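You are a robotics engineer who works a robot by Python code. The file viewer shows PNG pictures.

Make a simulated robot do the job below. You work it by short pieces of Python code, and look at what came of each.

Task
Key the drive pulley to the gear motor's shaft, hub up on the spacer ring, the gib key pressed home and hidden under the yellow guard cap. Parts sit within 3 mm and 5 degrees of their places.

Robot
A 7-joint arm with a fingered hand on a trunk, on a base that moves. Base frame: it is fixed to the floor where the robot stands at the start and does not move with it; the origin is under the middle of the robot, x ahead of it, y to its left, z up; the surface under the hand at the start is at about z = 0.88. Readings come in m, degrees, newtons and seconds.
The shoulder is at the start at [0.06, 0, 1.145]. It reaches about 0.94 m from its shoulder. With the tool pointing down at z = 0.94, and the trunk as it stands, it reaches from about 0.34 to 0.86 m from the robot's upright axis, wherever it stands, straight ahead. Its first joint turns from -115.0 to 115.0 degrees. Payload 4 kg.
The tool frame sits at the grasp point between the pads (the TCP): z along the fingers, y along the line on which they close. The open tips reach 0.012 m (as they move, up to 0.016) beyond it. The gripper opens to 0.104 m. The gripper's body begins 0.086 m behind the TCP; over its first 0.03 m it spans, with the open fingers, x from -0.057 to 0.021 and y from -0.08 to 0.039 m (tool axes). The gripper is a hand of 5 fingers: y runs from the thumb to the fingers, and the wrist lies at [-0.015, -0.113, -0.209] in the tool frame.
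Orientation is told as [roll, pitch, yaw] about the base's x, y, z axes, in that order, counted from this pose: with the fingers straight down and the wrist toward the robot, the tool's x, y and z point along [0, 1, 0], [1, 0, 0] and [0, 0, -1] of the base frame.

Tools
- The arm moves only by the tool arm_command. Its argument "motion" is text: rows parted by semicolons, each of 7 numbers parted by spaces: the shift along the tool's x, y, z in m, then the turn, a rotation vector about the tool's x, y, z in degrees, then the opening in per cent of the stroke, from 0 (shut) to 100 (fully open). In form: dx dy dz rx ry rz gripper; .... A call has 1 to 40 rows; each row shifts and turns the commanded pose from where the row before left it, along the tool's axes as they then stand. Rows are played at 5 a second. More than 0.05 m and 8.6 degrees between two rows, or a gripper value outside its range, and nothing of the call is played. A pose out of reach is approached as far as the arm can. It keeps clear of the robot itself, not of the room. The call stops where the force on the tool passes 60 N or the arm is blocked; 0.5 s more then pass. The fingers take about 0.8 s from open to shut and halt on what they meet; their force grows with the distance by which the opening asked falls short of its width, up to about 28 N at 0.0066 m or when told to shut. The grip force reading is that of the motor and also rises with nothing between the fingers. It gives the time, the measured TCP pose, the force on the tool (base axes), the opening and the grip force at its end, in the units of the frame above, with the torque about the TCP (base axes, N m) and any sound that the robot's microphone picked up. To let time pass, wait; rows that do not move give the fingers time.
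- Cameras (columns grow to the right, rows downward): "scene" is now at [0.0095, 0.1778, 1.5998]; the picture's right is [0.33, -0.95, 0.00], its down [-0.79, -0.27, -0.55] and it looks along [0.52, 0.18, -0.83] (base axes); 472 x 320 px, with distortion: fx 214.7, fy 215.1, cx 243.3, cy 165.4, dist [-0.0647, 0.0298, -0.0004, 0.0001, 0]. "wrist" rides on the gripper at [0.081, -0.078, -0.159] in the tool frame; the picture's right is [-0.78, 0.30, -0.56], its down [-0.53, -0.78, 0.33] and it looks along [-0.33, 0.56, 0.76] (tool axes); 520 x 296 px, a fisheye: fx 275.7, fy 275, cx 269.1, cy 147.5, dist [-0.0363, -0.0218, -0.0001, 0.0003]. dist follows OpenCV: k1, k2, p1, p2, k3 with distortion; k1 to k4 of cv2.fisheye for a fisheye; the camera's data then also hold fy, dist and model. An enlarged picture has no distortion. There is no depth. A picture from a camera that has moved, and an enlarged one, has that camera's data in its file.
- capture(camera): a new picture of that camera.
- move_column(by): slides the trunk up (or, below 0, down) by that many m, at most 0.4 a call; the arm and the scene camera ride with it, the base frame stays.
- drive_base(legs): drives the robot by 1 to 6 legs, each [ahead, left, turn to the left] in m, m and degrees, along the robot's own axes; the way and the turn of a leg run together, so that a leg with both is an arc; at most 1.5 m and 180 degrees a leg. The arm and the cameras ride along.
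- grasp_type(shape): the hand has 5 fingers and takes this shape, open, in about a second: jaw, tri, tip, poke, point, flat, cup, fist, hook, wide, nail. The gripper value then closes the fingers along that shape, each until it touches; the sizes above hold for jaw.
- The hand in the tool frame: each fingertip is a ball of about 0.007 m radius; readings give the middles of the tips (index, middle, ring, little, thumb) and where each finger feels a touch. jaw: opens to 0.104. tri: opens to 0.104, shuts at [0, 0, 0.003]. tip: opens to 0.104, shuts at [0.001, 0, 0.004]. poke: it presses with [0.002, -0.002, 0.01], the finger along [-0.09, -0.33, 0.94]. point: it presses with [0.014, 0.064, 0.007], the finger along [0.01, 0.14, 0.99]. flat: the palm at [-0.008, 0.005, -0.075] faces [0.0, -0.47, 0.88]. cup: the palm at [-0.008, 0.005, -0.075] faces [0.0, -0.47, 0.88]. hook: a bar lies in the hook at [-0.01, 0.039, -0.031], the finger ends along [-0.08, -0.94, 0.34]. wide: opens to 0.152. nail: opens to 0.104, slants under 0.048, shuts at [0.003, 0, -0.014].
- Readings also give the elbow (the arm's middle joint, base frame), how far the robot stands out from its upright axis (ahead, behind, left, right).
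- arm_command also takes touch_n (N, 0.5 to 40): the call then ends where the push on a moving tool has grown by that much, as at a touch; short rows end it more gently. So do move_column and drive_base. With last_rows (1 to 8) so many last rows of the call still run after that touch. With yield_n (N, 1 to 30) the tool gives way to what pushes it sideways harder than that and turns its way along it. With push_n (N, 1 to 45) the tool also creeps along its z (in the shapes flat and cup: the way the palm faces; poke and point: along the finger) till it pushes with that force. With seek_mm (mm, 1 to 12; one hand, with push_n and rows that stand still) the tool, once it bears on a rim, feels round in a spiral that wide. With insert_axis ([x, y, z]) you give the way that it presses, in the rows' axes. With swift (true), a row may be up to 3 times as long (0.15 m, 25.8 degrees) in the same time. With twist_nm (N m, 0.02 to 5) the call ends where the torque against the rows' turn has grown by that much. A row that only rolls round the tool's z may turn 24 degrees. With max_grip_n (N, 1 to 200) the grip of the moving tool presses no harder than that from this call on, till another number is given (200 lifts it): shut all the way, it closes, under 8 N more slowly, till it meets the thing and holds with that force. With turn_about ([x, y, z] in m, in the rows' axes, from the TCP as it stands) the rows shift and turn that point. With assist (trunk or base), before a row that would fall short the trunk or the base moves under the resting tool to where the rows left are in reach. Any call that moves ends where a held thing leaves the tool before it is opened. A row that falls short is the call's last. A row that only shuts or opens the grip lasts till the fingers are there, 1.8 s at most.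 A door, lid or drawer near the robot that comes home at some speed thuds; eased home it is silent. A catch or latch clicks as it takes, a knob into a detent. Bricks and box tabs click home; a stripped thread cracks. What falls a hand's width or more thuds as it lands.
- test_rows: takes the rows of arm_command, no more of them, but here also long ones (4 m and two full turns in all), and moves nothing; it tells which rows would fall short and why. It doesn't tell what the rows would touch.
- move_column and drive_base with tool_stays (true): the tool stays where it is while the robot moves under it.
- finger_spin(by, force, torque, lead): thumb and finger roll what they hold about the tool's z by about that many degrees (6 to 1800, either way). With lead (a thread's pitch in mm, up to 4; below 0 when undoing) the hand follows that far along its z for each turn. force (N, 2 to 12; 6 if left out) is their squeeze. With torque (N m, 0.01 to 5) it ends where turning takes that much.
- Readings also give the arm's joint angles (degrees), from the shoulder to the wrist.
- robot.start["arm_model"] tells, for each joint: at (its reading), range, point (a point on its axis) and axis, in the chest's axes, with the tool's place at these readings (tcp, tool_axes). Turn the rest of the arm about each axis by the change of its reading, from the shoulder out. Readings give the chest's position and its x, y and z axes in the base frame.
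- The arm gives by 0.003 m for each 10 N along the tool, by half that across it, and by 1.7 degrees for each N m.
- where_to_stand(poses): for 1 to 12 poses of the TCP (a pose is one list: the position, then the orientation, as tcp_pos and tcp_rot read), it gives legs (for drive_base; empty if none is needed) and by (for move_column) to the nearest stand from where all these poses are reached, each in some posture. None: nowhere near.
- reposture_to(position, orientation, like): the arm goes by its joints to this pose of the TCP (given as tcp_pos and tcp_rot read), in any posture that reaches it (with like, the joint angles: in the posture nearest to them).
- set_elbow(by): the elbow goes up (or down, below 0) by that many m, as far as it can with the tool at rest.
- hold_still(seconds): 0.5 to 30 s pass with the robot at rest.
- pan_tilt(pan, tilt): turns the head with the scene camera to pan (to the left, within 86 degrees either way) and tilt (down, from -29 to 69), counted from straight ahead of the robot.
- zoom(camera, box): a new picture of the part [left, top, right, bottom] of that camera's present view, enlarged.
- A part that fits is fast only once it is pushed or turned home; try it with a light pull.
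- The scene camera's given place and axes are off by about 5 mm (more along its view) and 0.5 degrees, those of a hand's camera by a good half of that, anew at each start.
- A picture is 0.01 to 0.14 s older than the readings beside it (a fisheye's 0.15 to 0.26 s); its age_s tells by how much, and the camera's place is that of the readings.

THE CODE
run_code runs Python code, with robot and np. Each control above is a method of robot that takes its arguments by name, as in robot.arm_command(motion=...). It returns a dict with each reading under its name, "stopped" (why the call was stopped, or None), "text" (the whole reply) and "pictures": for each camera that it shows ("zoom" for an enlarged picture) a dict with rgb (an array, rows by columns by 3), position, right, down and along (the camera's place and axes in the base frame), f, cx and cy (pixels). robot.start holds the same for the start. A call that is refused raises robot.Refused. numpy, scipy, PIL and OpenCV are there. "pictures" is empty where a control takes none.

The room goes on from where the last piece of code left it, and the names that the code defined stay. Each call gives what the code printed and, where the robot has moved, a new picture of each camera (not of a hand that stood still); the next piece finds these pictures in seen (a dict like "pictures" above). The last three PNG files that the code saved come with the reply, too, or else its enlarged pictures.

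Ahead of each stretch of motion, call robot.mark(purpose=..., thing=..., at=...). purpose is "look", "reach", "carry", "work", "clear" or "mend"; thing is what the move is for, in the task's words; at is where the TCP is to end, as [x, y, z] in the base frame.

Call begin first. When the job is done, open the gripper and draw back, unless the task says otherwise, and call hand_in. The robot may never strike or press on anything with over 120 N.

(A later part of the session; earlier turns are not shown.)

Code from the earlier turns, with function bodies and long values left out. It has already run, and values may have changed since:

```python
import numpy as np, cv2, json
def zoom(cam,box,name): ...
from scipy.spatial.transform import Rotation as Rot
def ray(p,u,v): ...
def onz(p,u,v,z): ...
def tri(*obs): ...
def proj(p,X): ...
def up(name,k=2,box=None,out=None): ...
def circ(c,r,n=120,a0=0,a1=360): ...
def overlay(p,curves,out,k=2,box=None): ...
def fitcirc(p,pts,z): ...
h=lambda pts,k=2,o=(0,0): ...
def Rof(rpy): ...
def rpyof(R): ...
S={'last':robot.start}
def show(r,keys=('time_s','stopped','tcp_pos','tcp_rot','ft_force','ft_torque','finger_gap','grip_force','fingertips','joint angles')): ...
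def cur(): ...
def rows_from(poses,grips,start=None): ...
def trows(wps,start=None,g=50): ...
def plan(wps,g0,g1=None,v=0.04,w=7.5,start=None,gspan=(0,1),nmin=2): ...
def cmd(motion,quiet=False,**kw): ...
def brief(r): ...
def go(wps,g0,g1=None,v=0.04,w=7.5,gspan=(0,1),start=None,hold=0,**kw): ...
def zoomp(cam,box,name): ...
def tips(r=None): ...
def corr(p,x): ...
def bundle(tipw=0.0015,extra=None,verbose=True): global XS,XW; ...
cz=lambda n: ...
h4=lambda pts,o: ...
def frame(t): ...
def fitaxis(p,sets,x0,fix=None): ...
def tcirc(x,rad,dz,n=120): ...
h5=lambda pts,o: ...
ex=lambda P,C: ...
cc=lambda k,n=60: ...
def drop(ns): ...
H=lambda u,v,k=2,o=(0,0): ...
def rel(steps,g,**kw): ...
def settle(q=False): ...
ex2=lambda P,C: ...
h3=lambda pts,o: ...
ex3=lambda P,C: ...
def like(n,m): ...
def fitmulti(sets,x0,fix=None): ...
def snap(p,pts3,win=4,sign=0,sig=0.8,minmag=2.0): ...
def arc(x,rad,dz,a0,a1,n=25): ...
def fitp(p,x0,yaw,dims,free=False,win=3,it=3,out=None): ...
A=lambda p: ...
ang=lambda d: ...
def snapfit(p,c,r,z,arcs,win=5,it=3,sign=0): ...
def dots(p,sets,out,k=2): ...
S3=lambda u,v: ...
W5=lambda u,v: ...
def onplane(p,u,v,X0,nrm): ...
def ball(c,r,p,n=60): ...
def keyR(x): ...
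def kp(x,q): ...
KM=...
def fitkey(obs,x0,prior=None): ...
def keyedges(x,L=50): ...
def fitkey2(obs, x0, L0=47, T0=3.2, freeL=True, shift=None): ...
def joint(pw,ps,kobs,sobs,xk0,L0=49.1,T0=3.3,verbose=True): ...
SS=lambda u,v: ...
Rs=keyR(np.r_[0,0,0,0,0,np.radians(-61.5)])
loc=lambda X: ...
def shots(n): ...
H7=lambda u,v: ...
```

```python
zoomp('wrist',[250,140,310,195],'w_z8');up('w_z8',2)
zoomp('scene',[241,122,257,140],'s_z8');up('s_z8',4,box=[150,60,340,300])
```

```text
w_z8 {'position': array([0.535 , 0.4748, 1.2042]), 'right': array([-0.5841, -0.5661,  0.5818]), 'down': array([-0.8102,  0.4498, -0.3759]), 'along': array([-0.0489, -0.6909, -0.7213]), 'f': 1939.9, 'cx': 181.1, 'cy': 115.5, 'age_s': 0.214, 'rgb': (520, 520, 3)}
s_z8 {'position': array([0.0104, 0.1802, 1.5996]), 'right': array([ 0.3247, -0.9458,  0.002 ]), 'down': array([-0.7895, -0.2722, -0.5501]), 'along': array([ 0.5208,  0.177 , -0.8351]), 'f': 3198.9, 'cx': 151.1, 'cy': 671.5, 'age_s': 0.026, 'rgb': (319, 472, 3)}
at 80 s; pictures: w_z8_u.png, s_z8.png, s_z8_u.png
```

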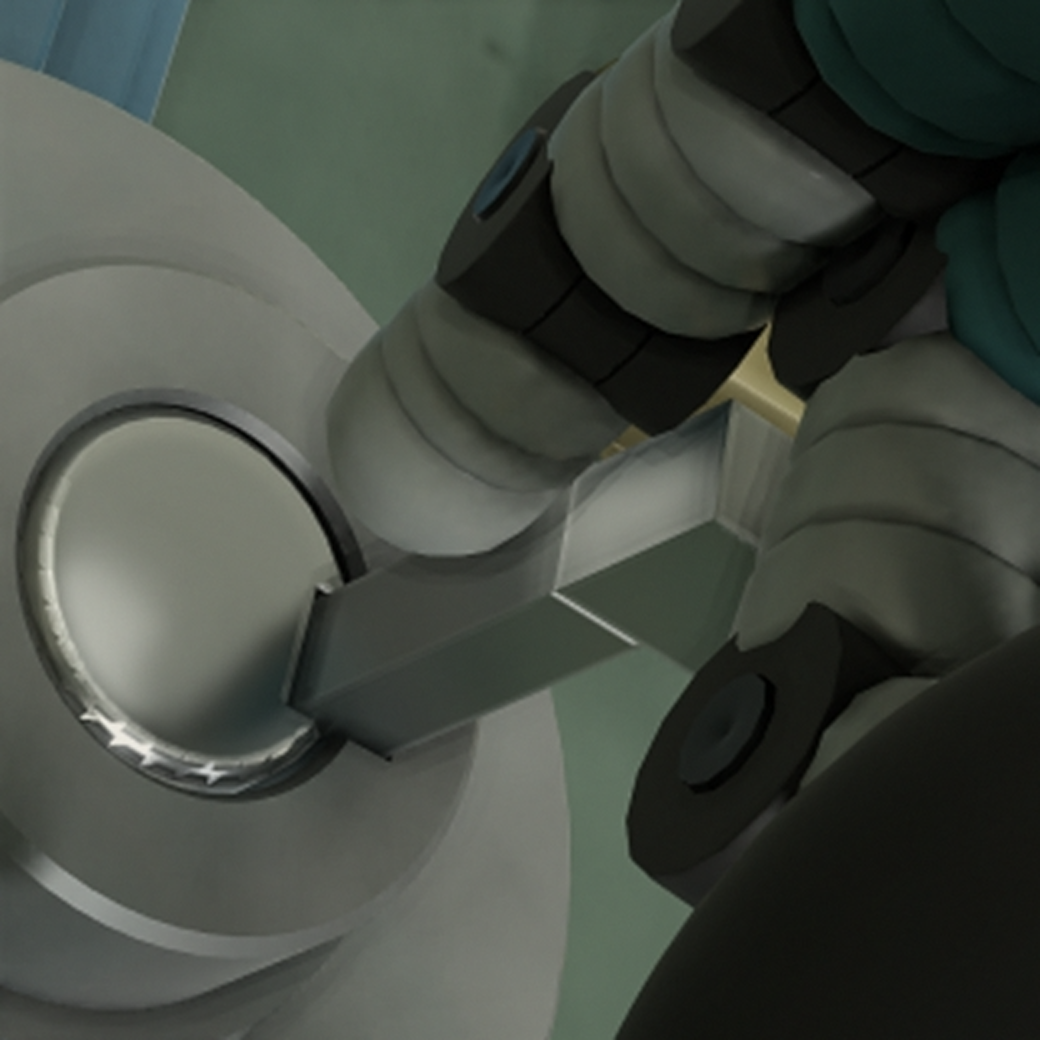

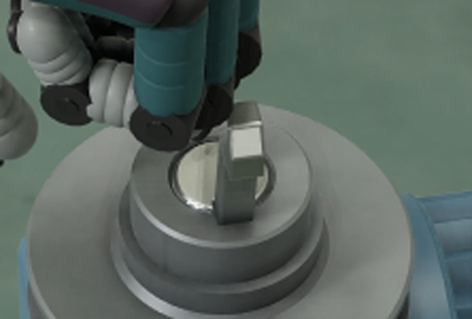

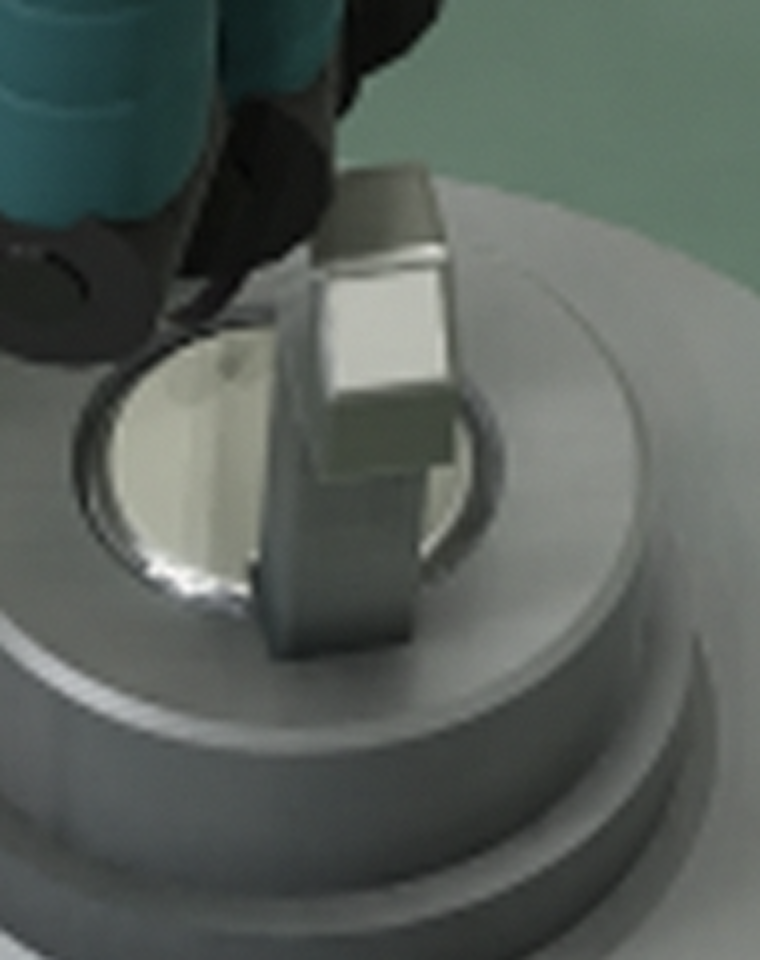

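```python
pw=cz('w_z8');ps=cz('s_z8');SS=lambda u,v:H(u,v,4,(150,60))
kobs=[(pw,k,H(*q),1.2) for k,q in(('tbf',(729,401)),('tbn',(715,519)),('ubf',(572,485)),('ubn',(552,594)),('bn',(310,705)),('bf',(345,583)),('fn',(395,750)),('fn',(637,643)))]
kobs+=[(ps,k,SS(*q),1.0) for k,q in(('tbf',(427,165)),('tff',(448,255)),('ntn',(328,395)),('ntf',(455,380)),('nbn',(323,478)),('nbf',(452,464)),('bn',(268,480)),('ff',(424,480)),('ff',(412,630)))]
sobs=[(pw,'pon',H(390,761),1),(pw,'pin',H(346,738),1),(pw,'sfn',H(288,702),2)]
sobs+=[(pw,'bore',H(*q),1) for q in((17,555),(50,445),(150,389),(260,418),(340,505),(40,660),(120,760),(230,800),(300,782))]
sobs+=[(ps,k,SS(*q),1) for k,q in(('pon',(273,660)),('pof',(411,642)),('bore',(72,470)),('bore',(115,370)),('bore',(507,460)),('bore',(115,560)),('bore',(470,545)))]
y4=joint(pw,ps,kobs,sobs,np.r_[0.5,0.323,1.061,0,0,np.radians(-61)],L0=51.1,T0=3.4)
cen=y4[10:13];print('top',y4[:3],loc(y4[:3]),'axis',Rs.T@keyR(y4[:6])[:,2])
overlay(pw,[keyedges(y4[:6],35)],'ov.png')
```

```text
key tilt,yaw [  3.1952  -2.2405 -59.7842] sd [0.3577 0.2237 0.5812] L,T,shift [51.1     3.4     5.001  -6.2225] 
hub [0.5098 0.3311 1.024 ] yaws [-60.3374 -55.6682] 12.953628007418585 max 4.036958981980709
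tip - slot (across, outward, up) mm [ -0.8559  -0.8392 -15.4219] sd [0.2768 0.2675 0.5214]
top [0.4981 0.3232 1.0596] [ 1.36 14.11 35.55] axis [0.0303 0.0609 0.9977]
at 80 s; pictures: ov.png
```

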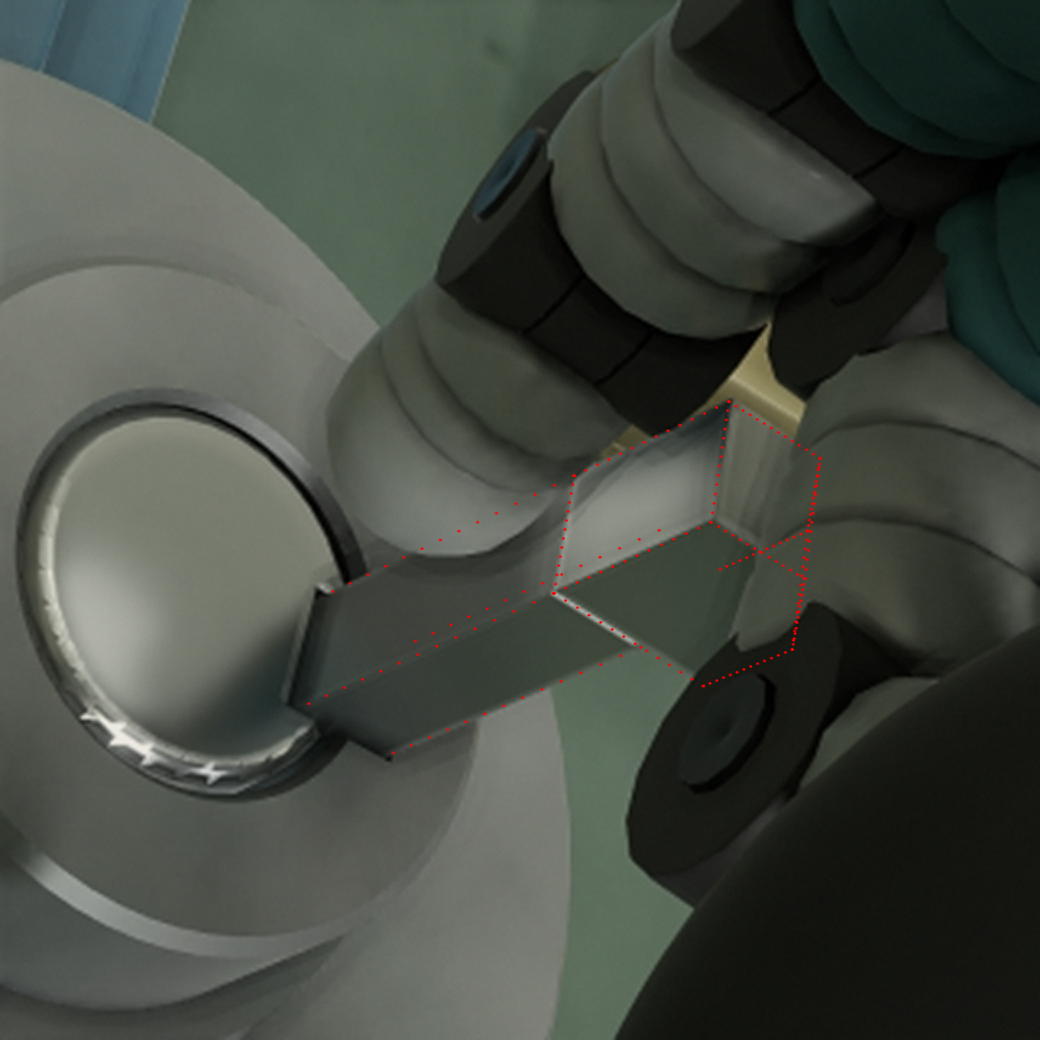

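```python
fdir=np.array([-0.09,-0.33,0.94]);fdir/=np.linalg.norm(fdir);PP=np.array([0.002,-0.002,0.01])
Rb=Rof((0,0,-60));v=Rb@fdir
ax=np.cross(v,[0,0,-1]);Rp=Rot.from_rotvec(ax/np.linalg.norm(ax)*np.arccos(-v[2])).as_matrix()@Rb
op=rpyof(Rp);KT0=np.array([0.499,0.3235,1.0605])
tt=KT0+[0,0,0.022]-Rp@PP;print(op,tt)
p0,Rc=cur();o0=rpyof(Rc)
W=[((p0[0],p0[1],1.078),o0+(op-o0)*0.15),(tt+[0,0.008,0.002],o0+(op-o0)*0.85),(tt,op)]
poses,gs=plan(W,22,v=0.02,w=6)
print(robot.test_rows(motion=rows_from(poses+[(tt-[0,0,0.045],Rp)],list(gs)+[22]))['text'])
```

```text
[  5.4691 -19.2628 -60.9288] [0.4958 0.3232 1.0924]
every row is in reach
fingertips at the last pose, as now bent (base frame): [[0.507, 0.304, 1.05], [0.475, 0.333, 1.09], [0.458, 0.329, 1.096], [0.447, 0.326, 1.1], [0.488, 0.339, 1.038]]
at 80 s; pictures: scene, wrist
```

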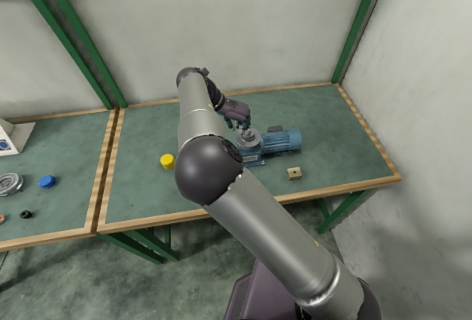

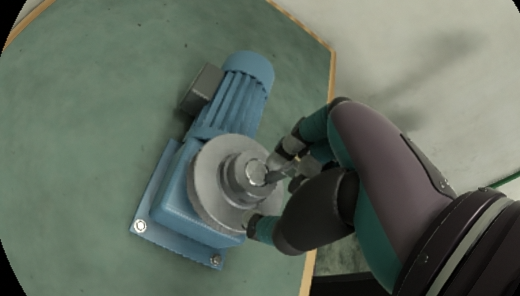

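```python
robot.mark(purpose='reach',thing='gib key',at=[float(x) for x in tt-[0,0,0.022]])
r=cmd(rows_from(poses,gs),quiet=True);print(r['stopped'])
r=robot.grasp_type(shape='poke');S['last']=r;brief(r)
zoomp('wrist',[205,140,305,235],'w_q1');up('w_q1',2)
zoomp('scene',[234,112,264,142],'s_q1');up('s_q1',2)
```

```text
None
time_s: 83.0
tcp_pos: [0.4963, 0.3243, 1.0925]
tcp_rot: [5.6, -19.0, -60.9]
ft_force: [0.0, 0.3, -0.1]
ft_torque: [0.01, -0.01, -0.02]
finger_gap: 0.0002
grip_force: 0.2
fingertips: [[0.0007, 0.0132, 0.0058], [-0.0094, -0.0032, -0.045], [-0.0248, -0.0075, -0.0491], [-0.0376, -0.0083, -0.0558], [0.0359, 0.0386, -0.0302]]
joint angles: [-83.0, 53.5, -51.8, 71.9, -16.6, 78.5, 109.1]
w_q1 {'position': array([0.4908, 0.4668, 1.2248]), 'right': array([-0.6622, -0.511 ,  0.548 ]), 'down': array([-0.7334,  0.2923, -0.6137]), 'along': array([ 0.1534, -0.8084, -0.5683]), 'f': 1356.6, 'cx': 334.9, 'cy': 49.4, 'age_s': 0.217, 'rgb': (520, 520, 3)}
s_q1 {'position': array([0.0099, 0.1802, 1.5996]), 'right': array([ 0.325 , -0.9457,  0.002 ]), 'down': array([-0.7893, -0.2724, -0.5503]), 'along': array([ 0.5209,  0.1773, -0.835 ]), 'f': 2271.9, 'cx': 175.2, 'cy': 566.1, 'age_s': 0.029, 'rgb': (319, 472, 3)}
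at 83 s; pictures: scene, wrist, w_q1_u.png, s_q1.png, s_q1_u.png
```

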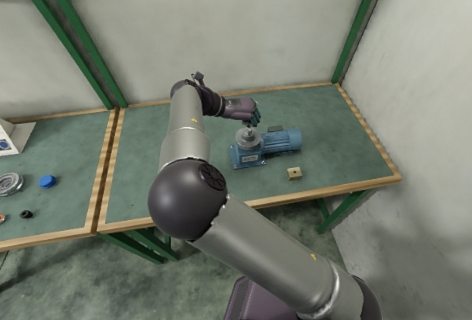

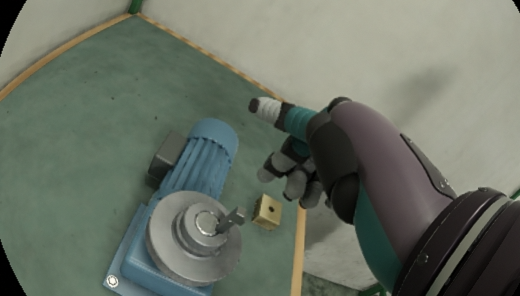

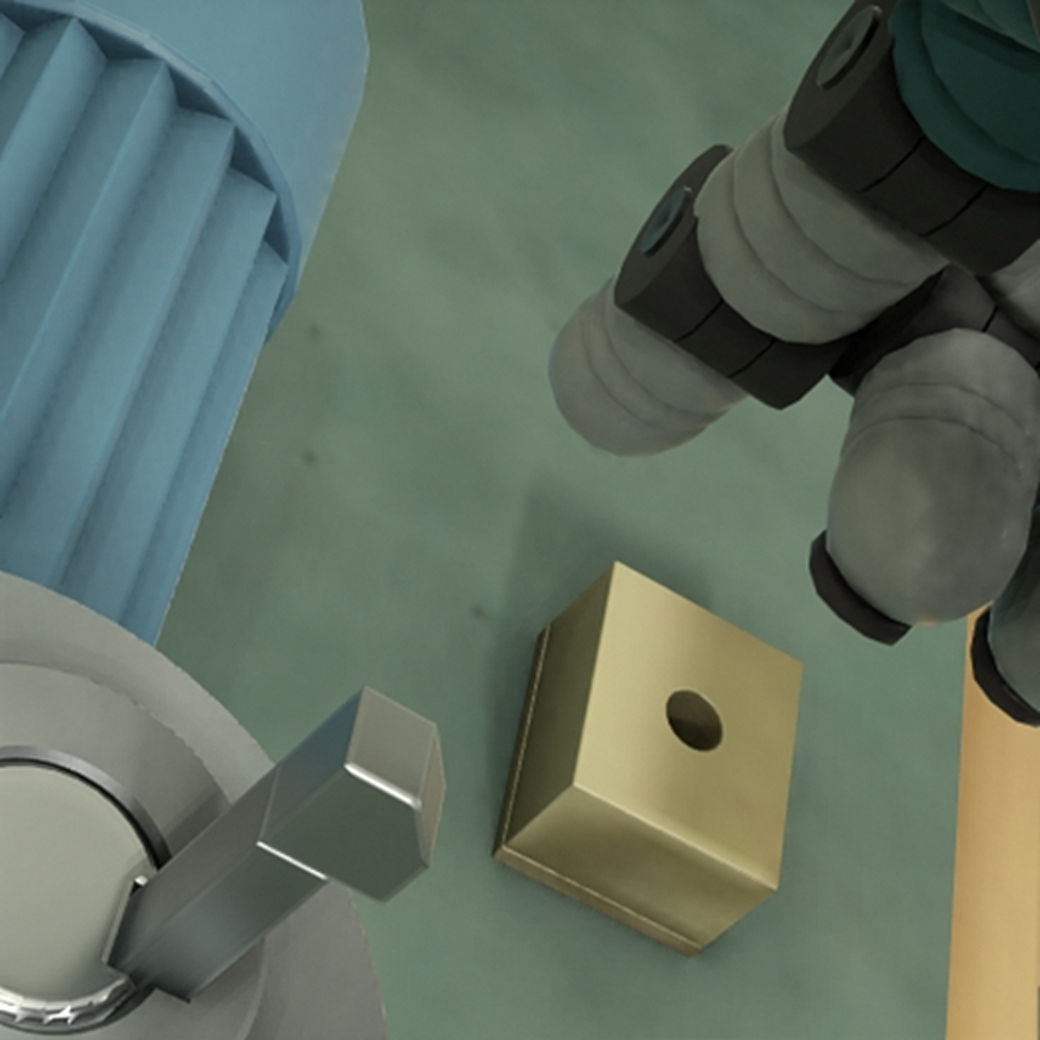

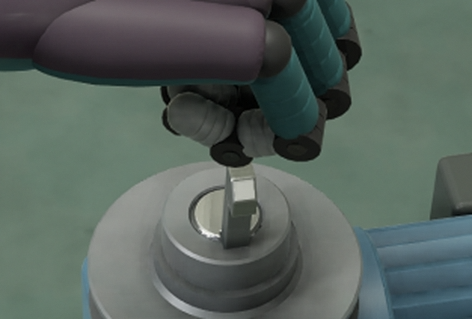

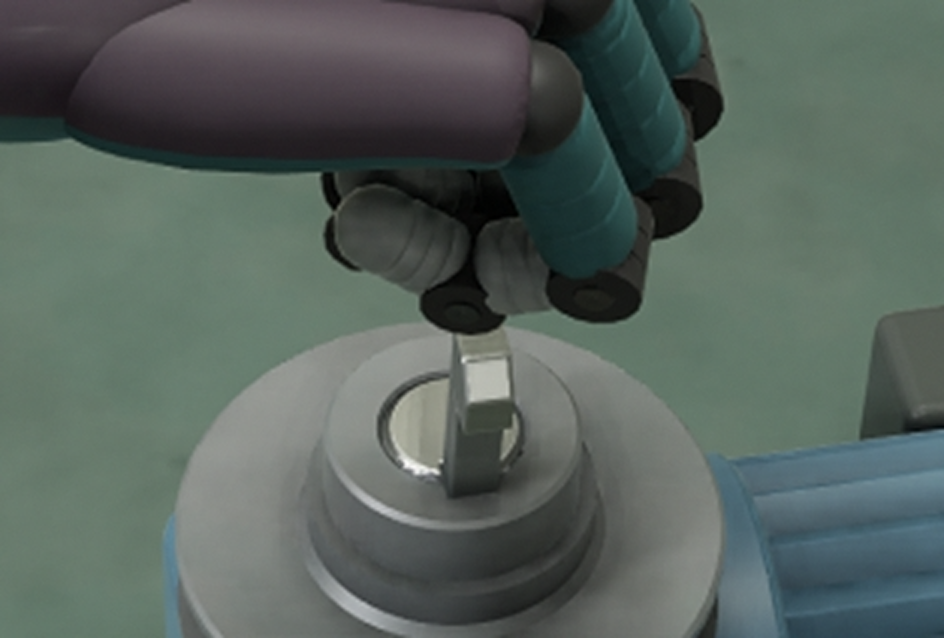

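```python
r=rel([(0,-0.0005,-0.004),(0,-0.0005,-0.005),(0,0,-0.004),(0,0,0)],[70,40,10,0],max_grip_n=200,quiet=True)
settle()
print(tips()[0])
zoomp('wrist',[215,150,295,230],'w_q2');up('w_q2',2)
zoomp('scene',[238,118,260,140],'s_q2');up('s_q2',2)
```

```text
time_s: 84.9
tcp_pos: [0.4975, 0.3219, 1.0789]
tcp_rot: [5.6, -19.0, -60.9]
ft_force: [0.0, 0.3, -0.2]
mean force: [-0.08, -0.05, 0.16]
ft_torque: [0.04, -0.03, -0.02]
finger_gap: 0.0002
grip_force: 0.0
fingertips: [[0.004, -0.009, 0.0], [-0.0087, -0.0039, -0.0472], [-0.0249, -0.0067, -0.0555], [-0.0373, -0.0092, -0.0609], [0.0147, 0.0064, -0.0375]]
joint angles: [-82.9, 54.4, -51.4, 72.8, -16.3, 77.2, 110.0]
[0.4968 0.3314 1.0763]
w_q2 {'position': array([0.4906, 0.4661, 1.2119]), 'right': array([-0.662 , -0.5109,  0.5484]), 'down': array([-0.7333,  0.2902, -0.6148]), 'along': array([ 0.155 , -0.8092, -0.5668]), 'f': 1698.6, 'cx': 352.1, 'cy': -15.5, 'age_s': 0.219, 'rgb': (520, 520, 3)}
s_q2 {'position': array([0.0099, 0.1802, 1.5996]), 'right': array([ 0.325 , -0.9457,  0.002 ]), 'down': array([-0.7893, -0.2724, -0.5503]), 'along': array([ 0.5209,  0.1773, -0.835 ]), 'f': 3099.7, 'cx': 153.1, 'cy': 684.7, 'age_s': 0.031, 'rgb': (319, 472, 3)}
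at 85 s; pictures: scene, wrist, w_q2_u.png, s_q2.png, s_q2_u.png
```

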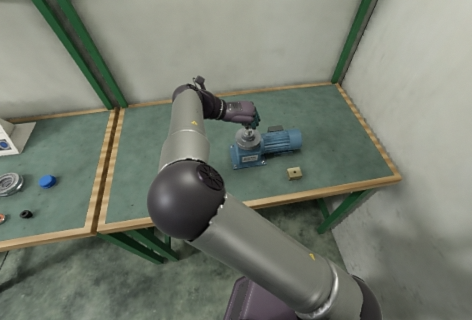

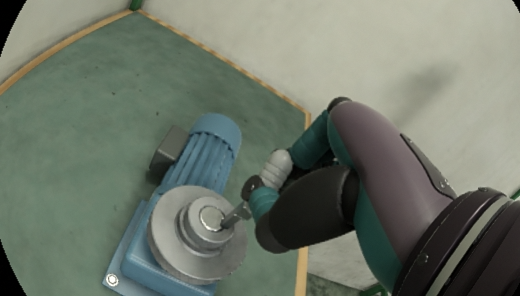

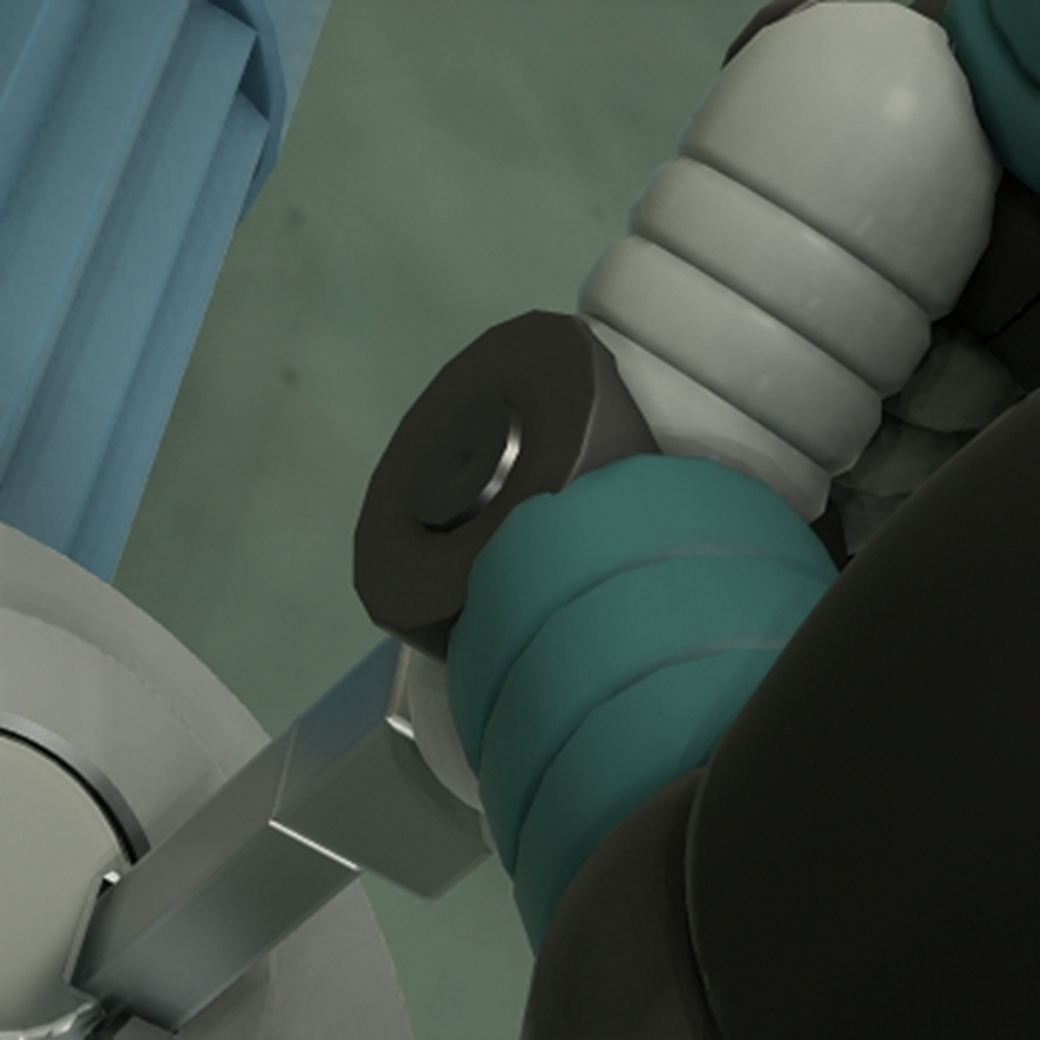

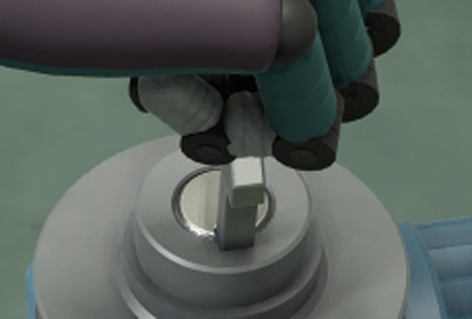

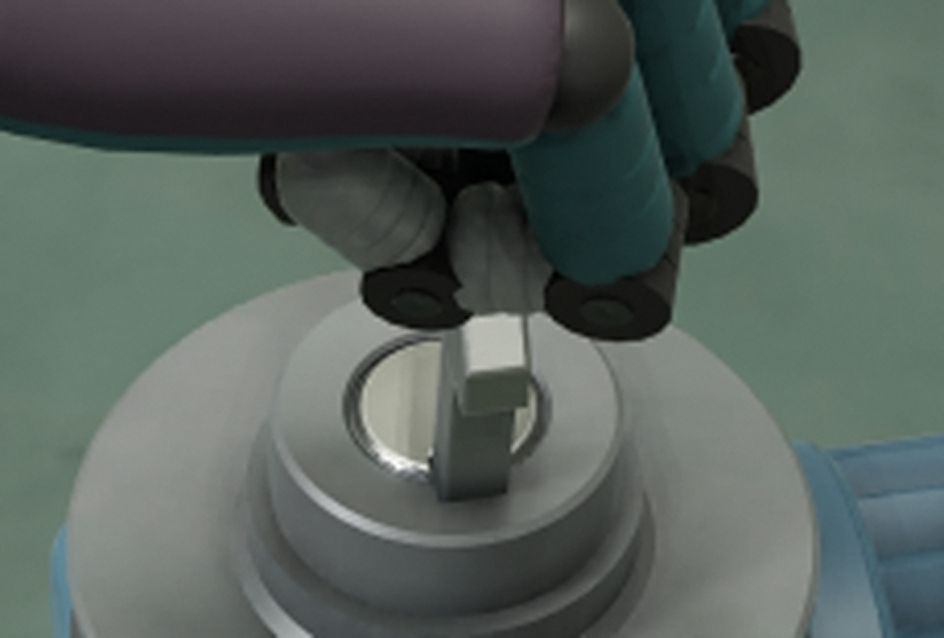

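```python
r=rel([(0,0.0005,-0.001),(0,0,-0.001),(0,0,0)],[25,45,45],quiet=True)
settle()
print(tips()[0])
zoomp('wrist',[215,150,295,230],'w_q3');up('w_q3',2)
zoomp('scene',[238,118,260,140],'s_q3');up('s_q3',2)
```

```text
time_s: 90.9
tcp_pos: [0.4966, 0.3228, 1.078]
tcp_rot: [5.6, -19.0, -60.9]
ft_force: [0.0, -0.4, -0.8]
mean force: [0.28, -0.06, -0.11]
ft_torque: [0.0, -0.02, 0.03]
finger_gap: 0.0002
grip_force: 0.1
fingertips: [[0.0051, -0.0069, 0.0003], [-0.0087, -0.0039, -0.0472], [-0.0249, -0.0067, -0.0555], [-0.0373, -0.0092, -0.0609], [0.0145, 0.005, -0.0377]]
joint angles: [-82.9, 54.6, -51.3, 72.7, -16.2, 77.2, 110.1]
[0.4979 0.331  1.0759]
w_q3 {'position': array([0.4913, 0.466 , 1.2103]), 'right': array([-0.6615, -0.511 ,  0.549 ]), 'down': array([-0.7339,  0.2904, -0.614 ]), 'along': array([ 0.1543, -0.8091, -0.5671]), 'f': 1698.6, 'cx': 352.1, 'cy': -15.5, 'age_s': 0.194, 'rgb': (520, 520, 3)}
s_q3 {'position': array([0.0099, 0.1802, 1.5996]), 'right': array([ 0.325 , -0.9457,  0.002 ]), 'down': array([-0.7893, -0.2724, -0.5502]), 'along': array([ 0.5209,  0.1773, -0.835 ]), 'f': 3099.7, 'cx': 153.1, 'cy': 684.7, 'age_s': 0.04, 'rgb': (319, 472, 3)}
at 91 s; pictures: scene, wrist, w_q3_u.png, s_q3.png, s_q3_u.png
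```

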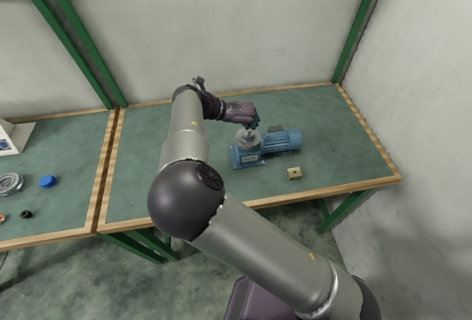

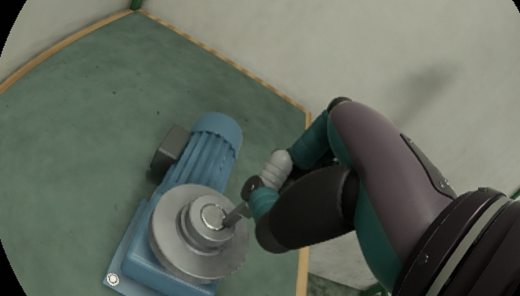

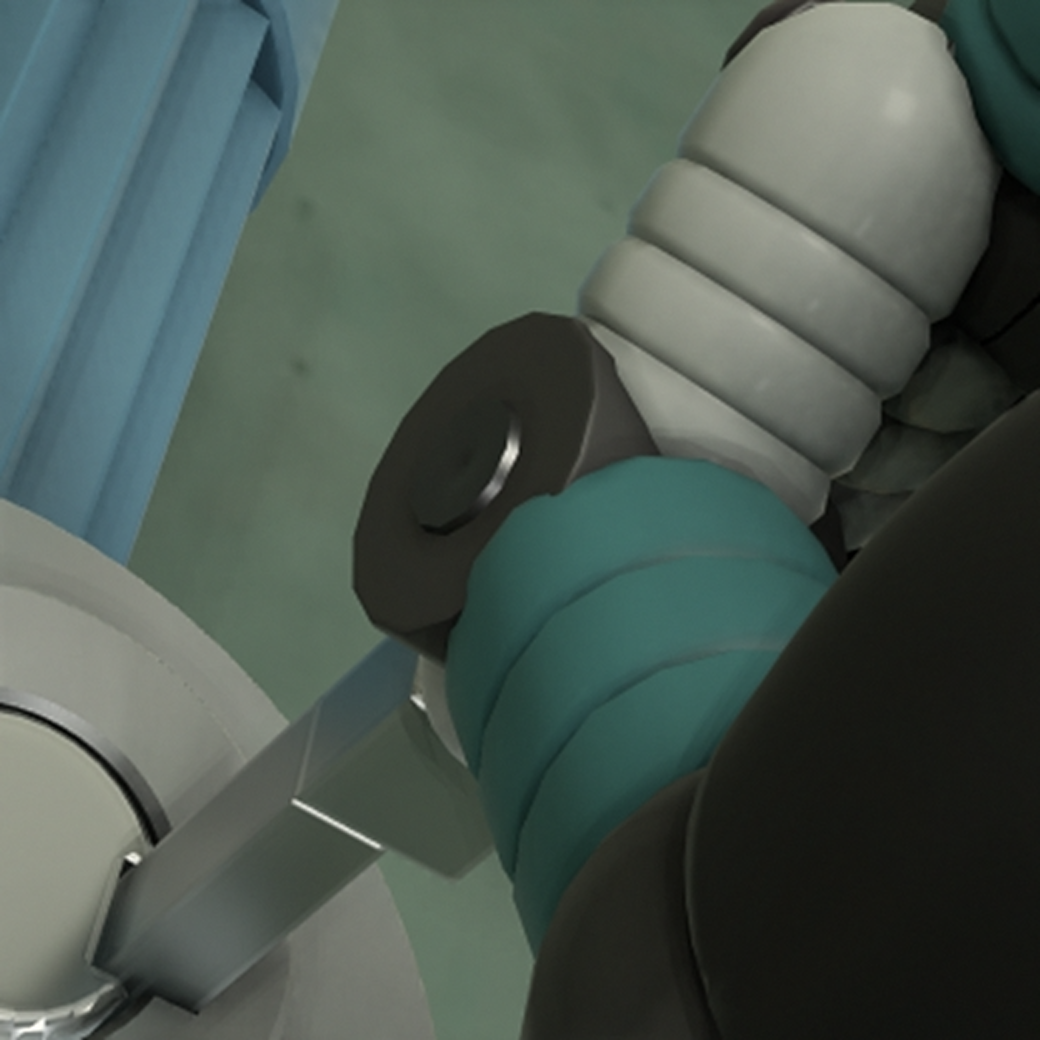

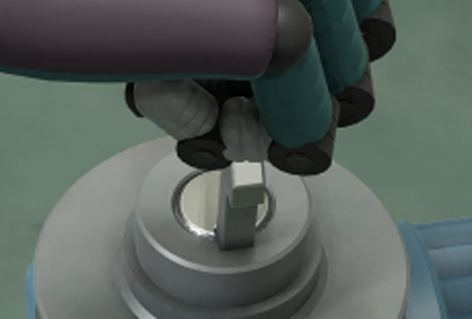

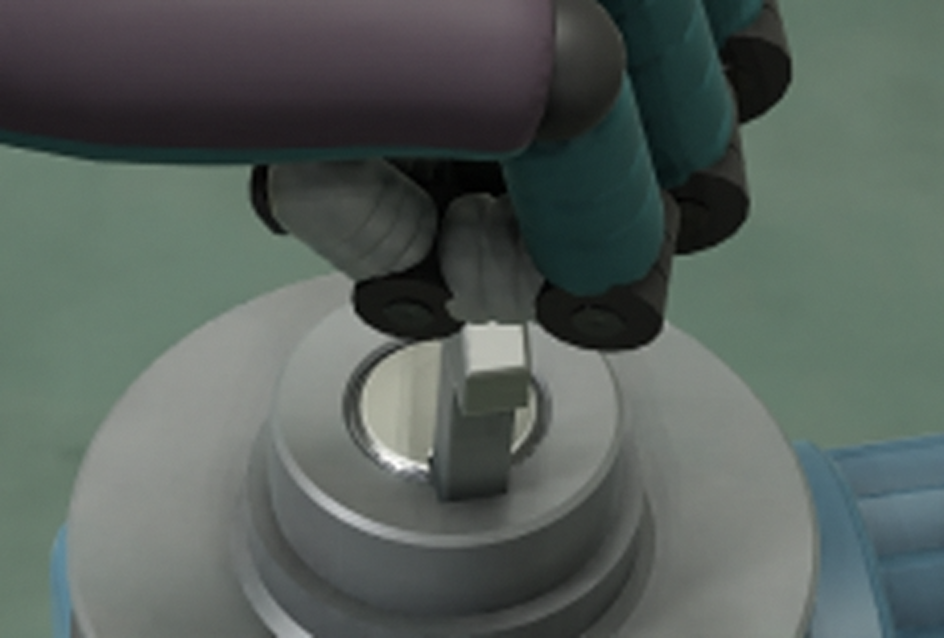

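```python
pw=cz('w_q3');ps=cz('s_q3')
for k,q in (('ubn',(293,801)),('tbn',(411,697)),('ubf',(318,700)),('nbn',(455,879))):
    X=kp(y4[:6],KM[k])[0];print(k,X,(onz(pw,*H(*q),X[2]+0.0005)-X)*1e3)
pq=cz('w_q1')
for k,q in (('ubn',(258,843)),('tbn',(345,765)),('tbf',(365,687)),('nbn',(385,901))):
    X=kp(y4[:6],KM[k])[0];print(k,(onz(pq,*H(*q),X[2]+0.0005)-X)*1e3)
T=tips()[0];overlay(pw,[ball(T,0.007,pw),keyedges(y4[:6],35)],'ov.png')
print(T,y4[:3])
```

```text
ubn [0.4997 0.3292 1.047 ] [ 0.8218 -2.069   0.5   ]
tbn [0.4992 0.3285 1.0596] [ 0.8939 -2.4548  0.5   ]
ubf [0.5037 0.3223 1.0467] [ 0.7497 -2.1638  0.5   ]
nbn [0.4895 0.3233 1.0462] [ 0.8894 -2.7262  0.5   ]
ubn [ 0.355  -1.4835  0.5   ]
tbn [ 0.5096 -1.8643  0.5   ]
tbf [ 0.291  -1.8516  0.5   ]
nbn [ 0.3821 -2.2201  0.5   ]
[0.4979 0.331  1.0759] [0.4981 0.3232 1.0596]
at 91 s; pictures: ov.png
```

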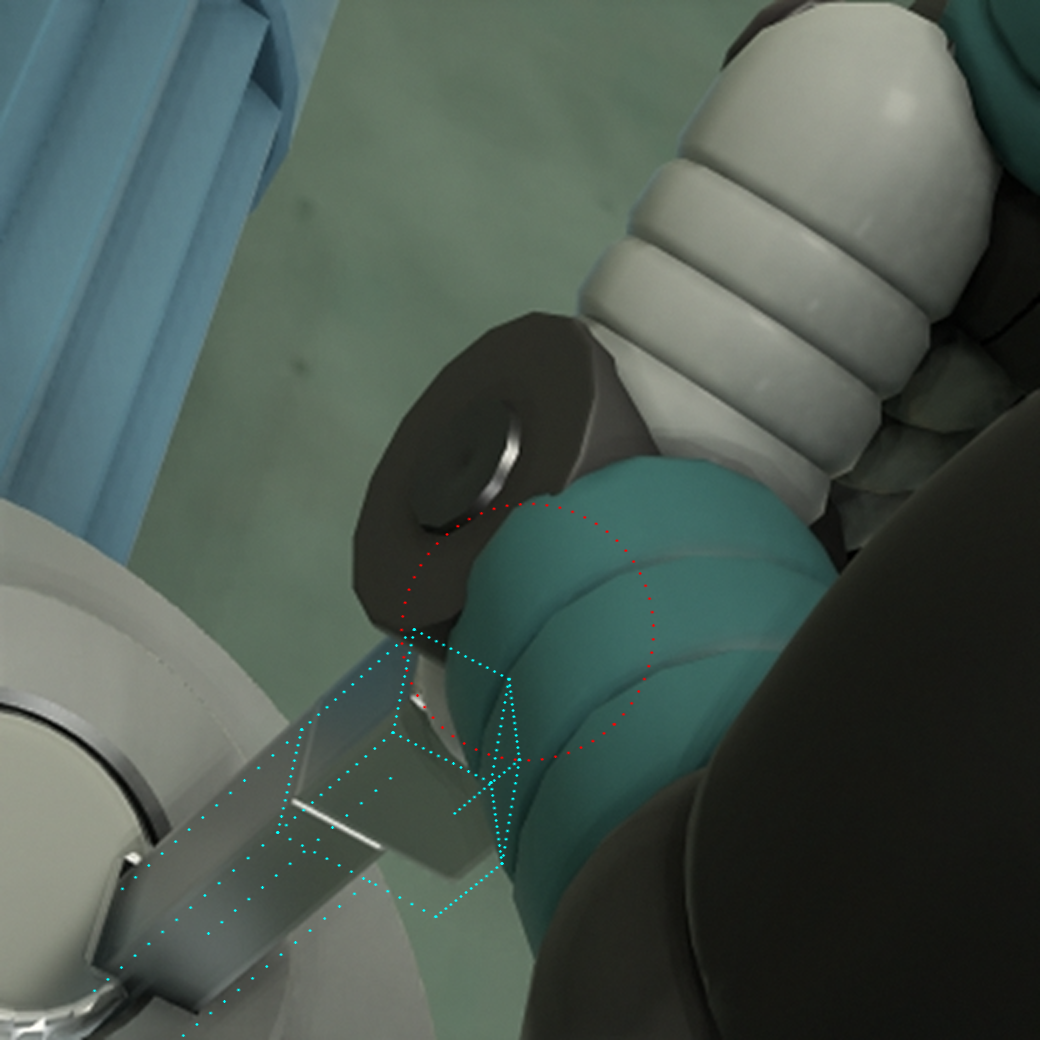

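```python
robot.mark(purpose='work',thing='gib key',at=[0.499,0.315,1.05])
r=rel([(0.0008,-0.0046,-0.001),(0.0008,-0.0046,-0.002),(0,0,-0.002)]+[(0,0,-0.0015)]*6,45,touch_n=4)
print(tips()[0])
zoomp('wrist',[215,150,295,230],'w_q4');up('w_q4',2)
```

```text
time_s: 93.4
tcp_pos: [0.498, 0.3139, 1.0695]
tcp_rot: [5.6, -19.0, -60.9]
ft_force: [0.8, -1.4, 1.4]
ft_torque: [0.04, 0.03, -0.03]
finger_gap: 0.0002
grip_force: 0.0
fingertips: [[0.0041, -0.0094, -0.0014], [-0.0087, -0.0039, -0.0472], [-0.0249, -0.0067, -0.0555], [-0.0373, -0.0092, -0.0609], [0.0164, 0.0085, -0.0363]]
touch: [[0.0019, -0.0083, 0.0063], -, -, -, -]
joint angles: [-83.0, 54.6, -51.4, 74.9, -16.2, 75.1, 110.8]
joints allow a turn about the tool's z of: [70.0, -260.0]
stopped in row 9: the force on the tool changed by as much as was asked; the commanded pose now lies on the row's line, as far along as the tool got
[0.4968 0.3241 1.0681]
w_q4 {'position': array([0.4912, 0.4575, 1.2009]), 'right': array([-0.6623, -0.5108,  0.548 ]), 'down': array([-0.7331,  0.2908, -0.6148]), 'along': array([ 0.1547, -0.809 , -0.5671]), 'f': 1698.6, 'cx': 352.1, 'cy': -15.5, 'age_s': 0.197, 'rgb': (520, 520, 3)}
at 93 s; pictures: scene, wrist, w_q4.png, w_q4_u.png
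```

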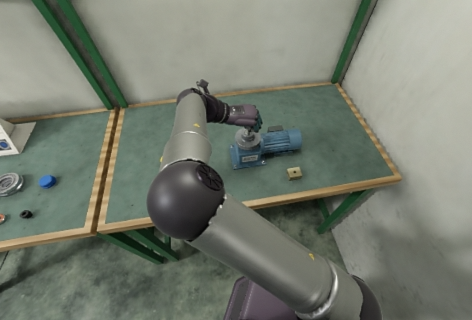

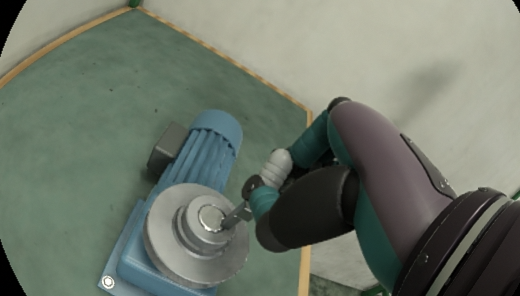

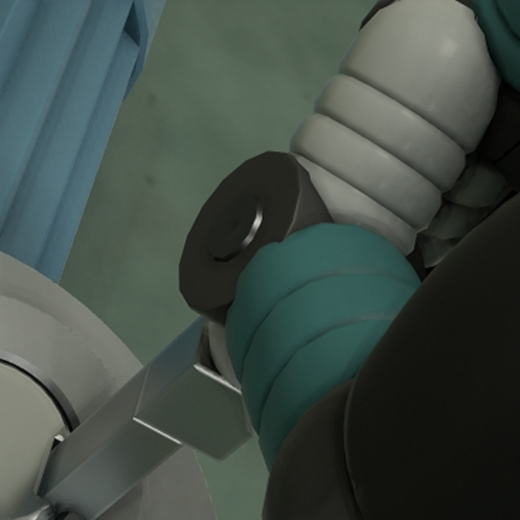

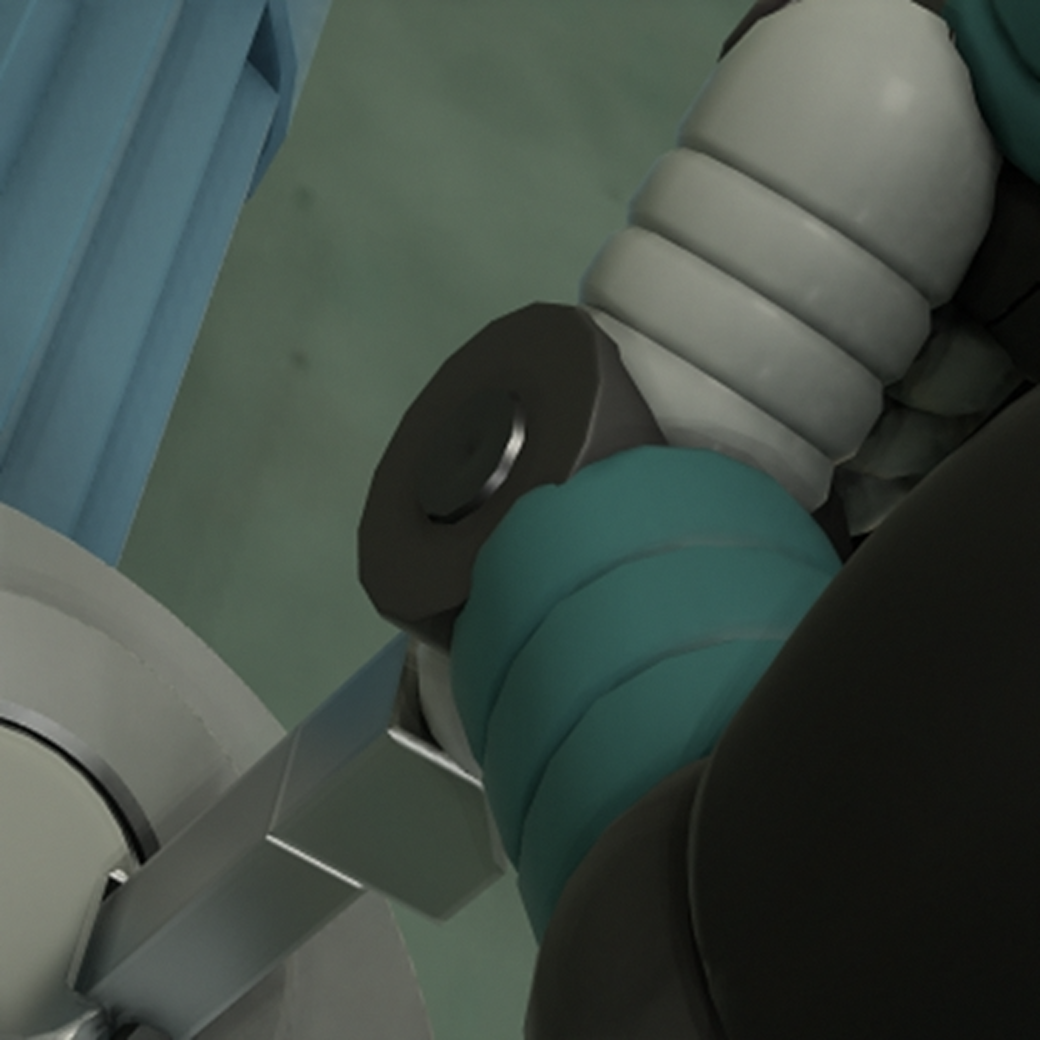

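```python
def touchw(r=None):
    r=r or S['last'];t=r.get('touch')
    print('touch',t)
    if t:
        for q in t:
            if q is not None and hasattr(q,'__len__') and len(q)==3: print('  at',np.array(r['tcp_pos'])+Rof(r['tcp_rot'])@np.array(q,float))
touchw()
d=Rs@np.array([1.5,-1.0,0])*1e-3
r=rel([d/2+[0,0,-0.0005],d/2+[0,0,-0.001]]+[(0,0,-0.0015)]*14,45,touch_n=24)
print(tips()[0]);touchw()
zoomp('wrist',[215,150,295,230],'w_q5');zoomp('scene',[238,118,260,140],'s_q5')
```

```text
touch [[0.0019, -0.0083, 0.0063], None, None, None, None]
  at [0.4973 0.3202 1.061 ]
time_s: 97.0
tcp_pos: [0.5004, 0.3119, 1.0451]
tcp_rot: [5.6, -19.0, -60.9]
ft_force: [0.2, 0.8, 0.3]
ft_torque: [0.02, -0.02, -0.04]
finger_gap: 0.0002
grip_force: 0.2
fingertips: [[0.0023, 0.0006, 0.0029], [-0.0087, -0.0039, -0.0472], [-0.0249, -0.0067, -0.0555], [-0.0373, -0.0092, -0.0609], [0.0056, -0.0026, -0.0406]]
joint angles: [-82.5, 56.6, -50.6, 75.7, -15.5, 73.1, 112.2]
joints allow a turn about the tool's z of: [80.0, -280.0]
[0.5033 0.3119 1.0428]
touch None
w_q5 {'position': array([0.4947, 0.4548, 1.1772]), 'right': array([-0.6614, -0.5104,  0.5495]), 'down': array([-0.7337,  0.2884, -0.6153]), 'along': array([ 0.1556, -0.8102, -0.5652]), 'f': 1698.6, 'cx': 352.1, 'cy': -15.5, 'age_s': 0.216, 'rgb': (520, 520, 3)}
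s_q5 {'position': array([0.01  , 0.1802, 1.5996]), 'right': array([ 0.325 , -0.9457,  0.002 ]), 'down': array([-0.7893, -0.2724, -0.5502]), 'along': array([ 0.5209,  0.1773, -0.835 ]), 'f': 3099.7, 'cx': 153.1, 'cy': 684.7, 'age_s': 0.028, 'rgb': (319, 472, 3)}
at 97 s; pictures: scene, wrist, w_q5.png, s_q5.png
```

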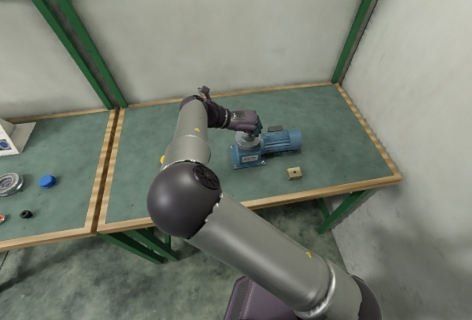

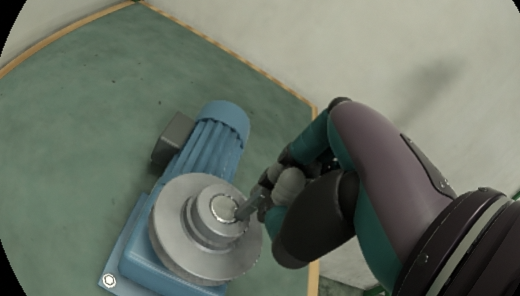

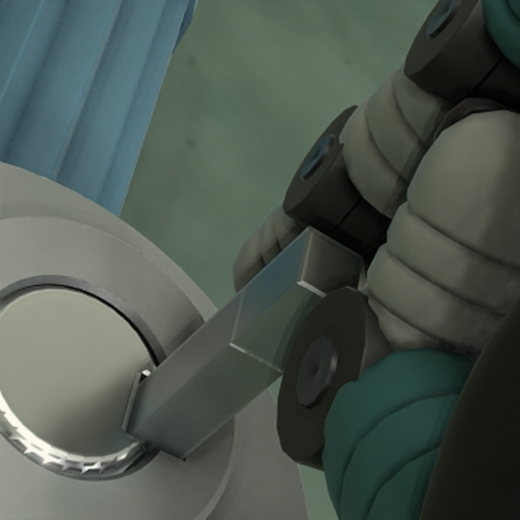

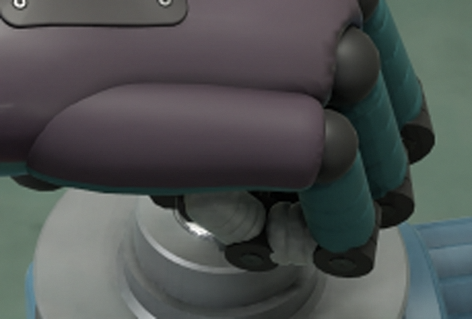

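```python
zoomp('wrist',[215,165,280,228],'w_q6');up('w_q6',2)
```

```text
w_q6 {'position': array([0.4947, 0.4548, 1.1772]), 'right': array([-0.6614, -0.5104,  0.5495]), 'down': array([-0.7337,  0.2884, -0.6153]), 'along': array([ 0.1556, -0.8102, -0.5652]), 'f': 1939.9, 'cx': 419.7, 'cy': -99.8, 'age_s': 0.216, 'rgb': (520, 520, 3)}
at 97 s; pictures: w_q6.png, w_q6_u.png
```

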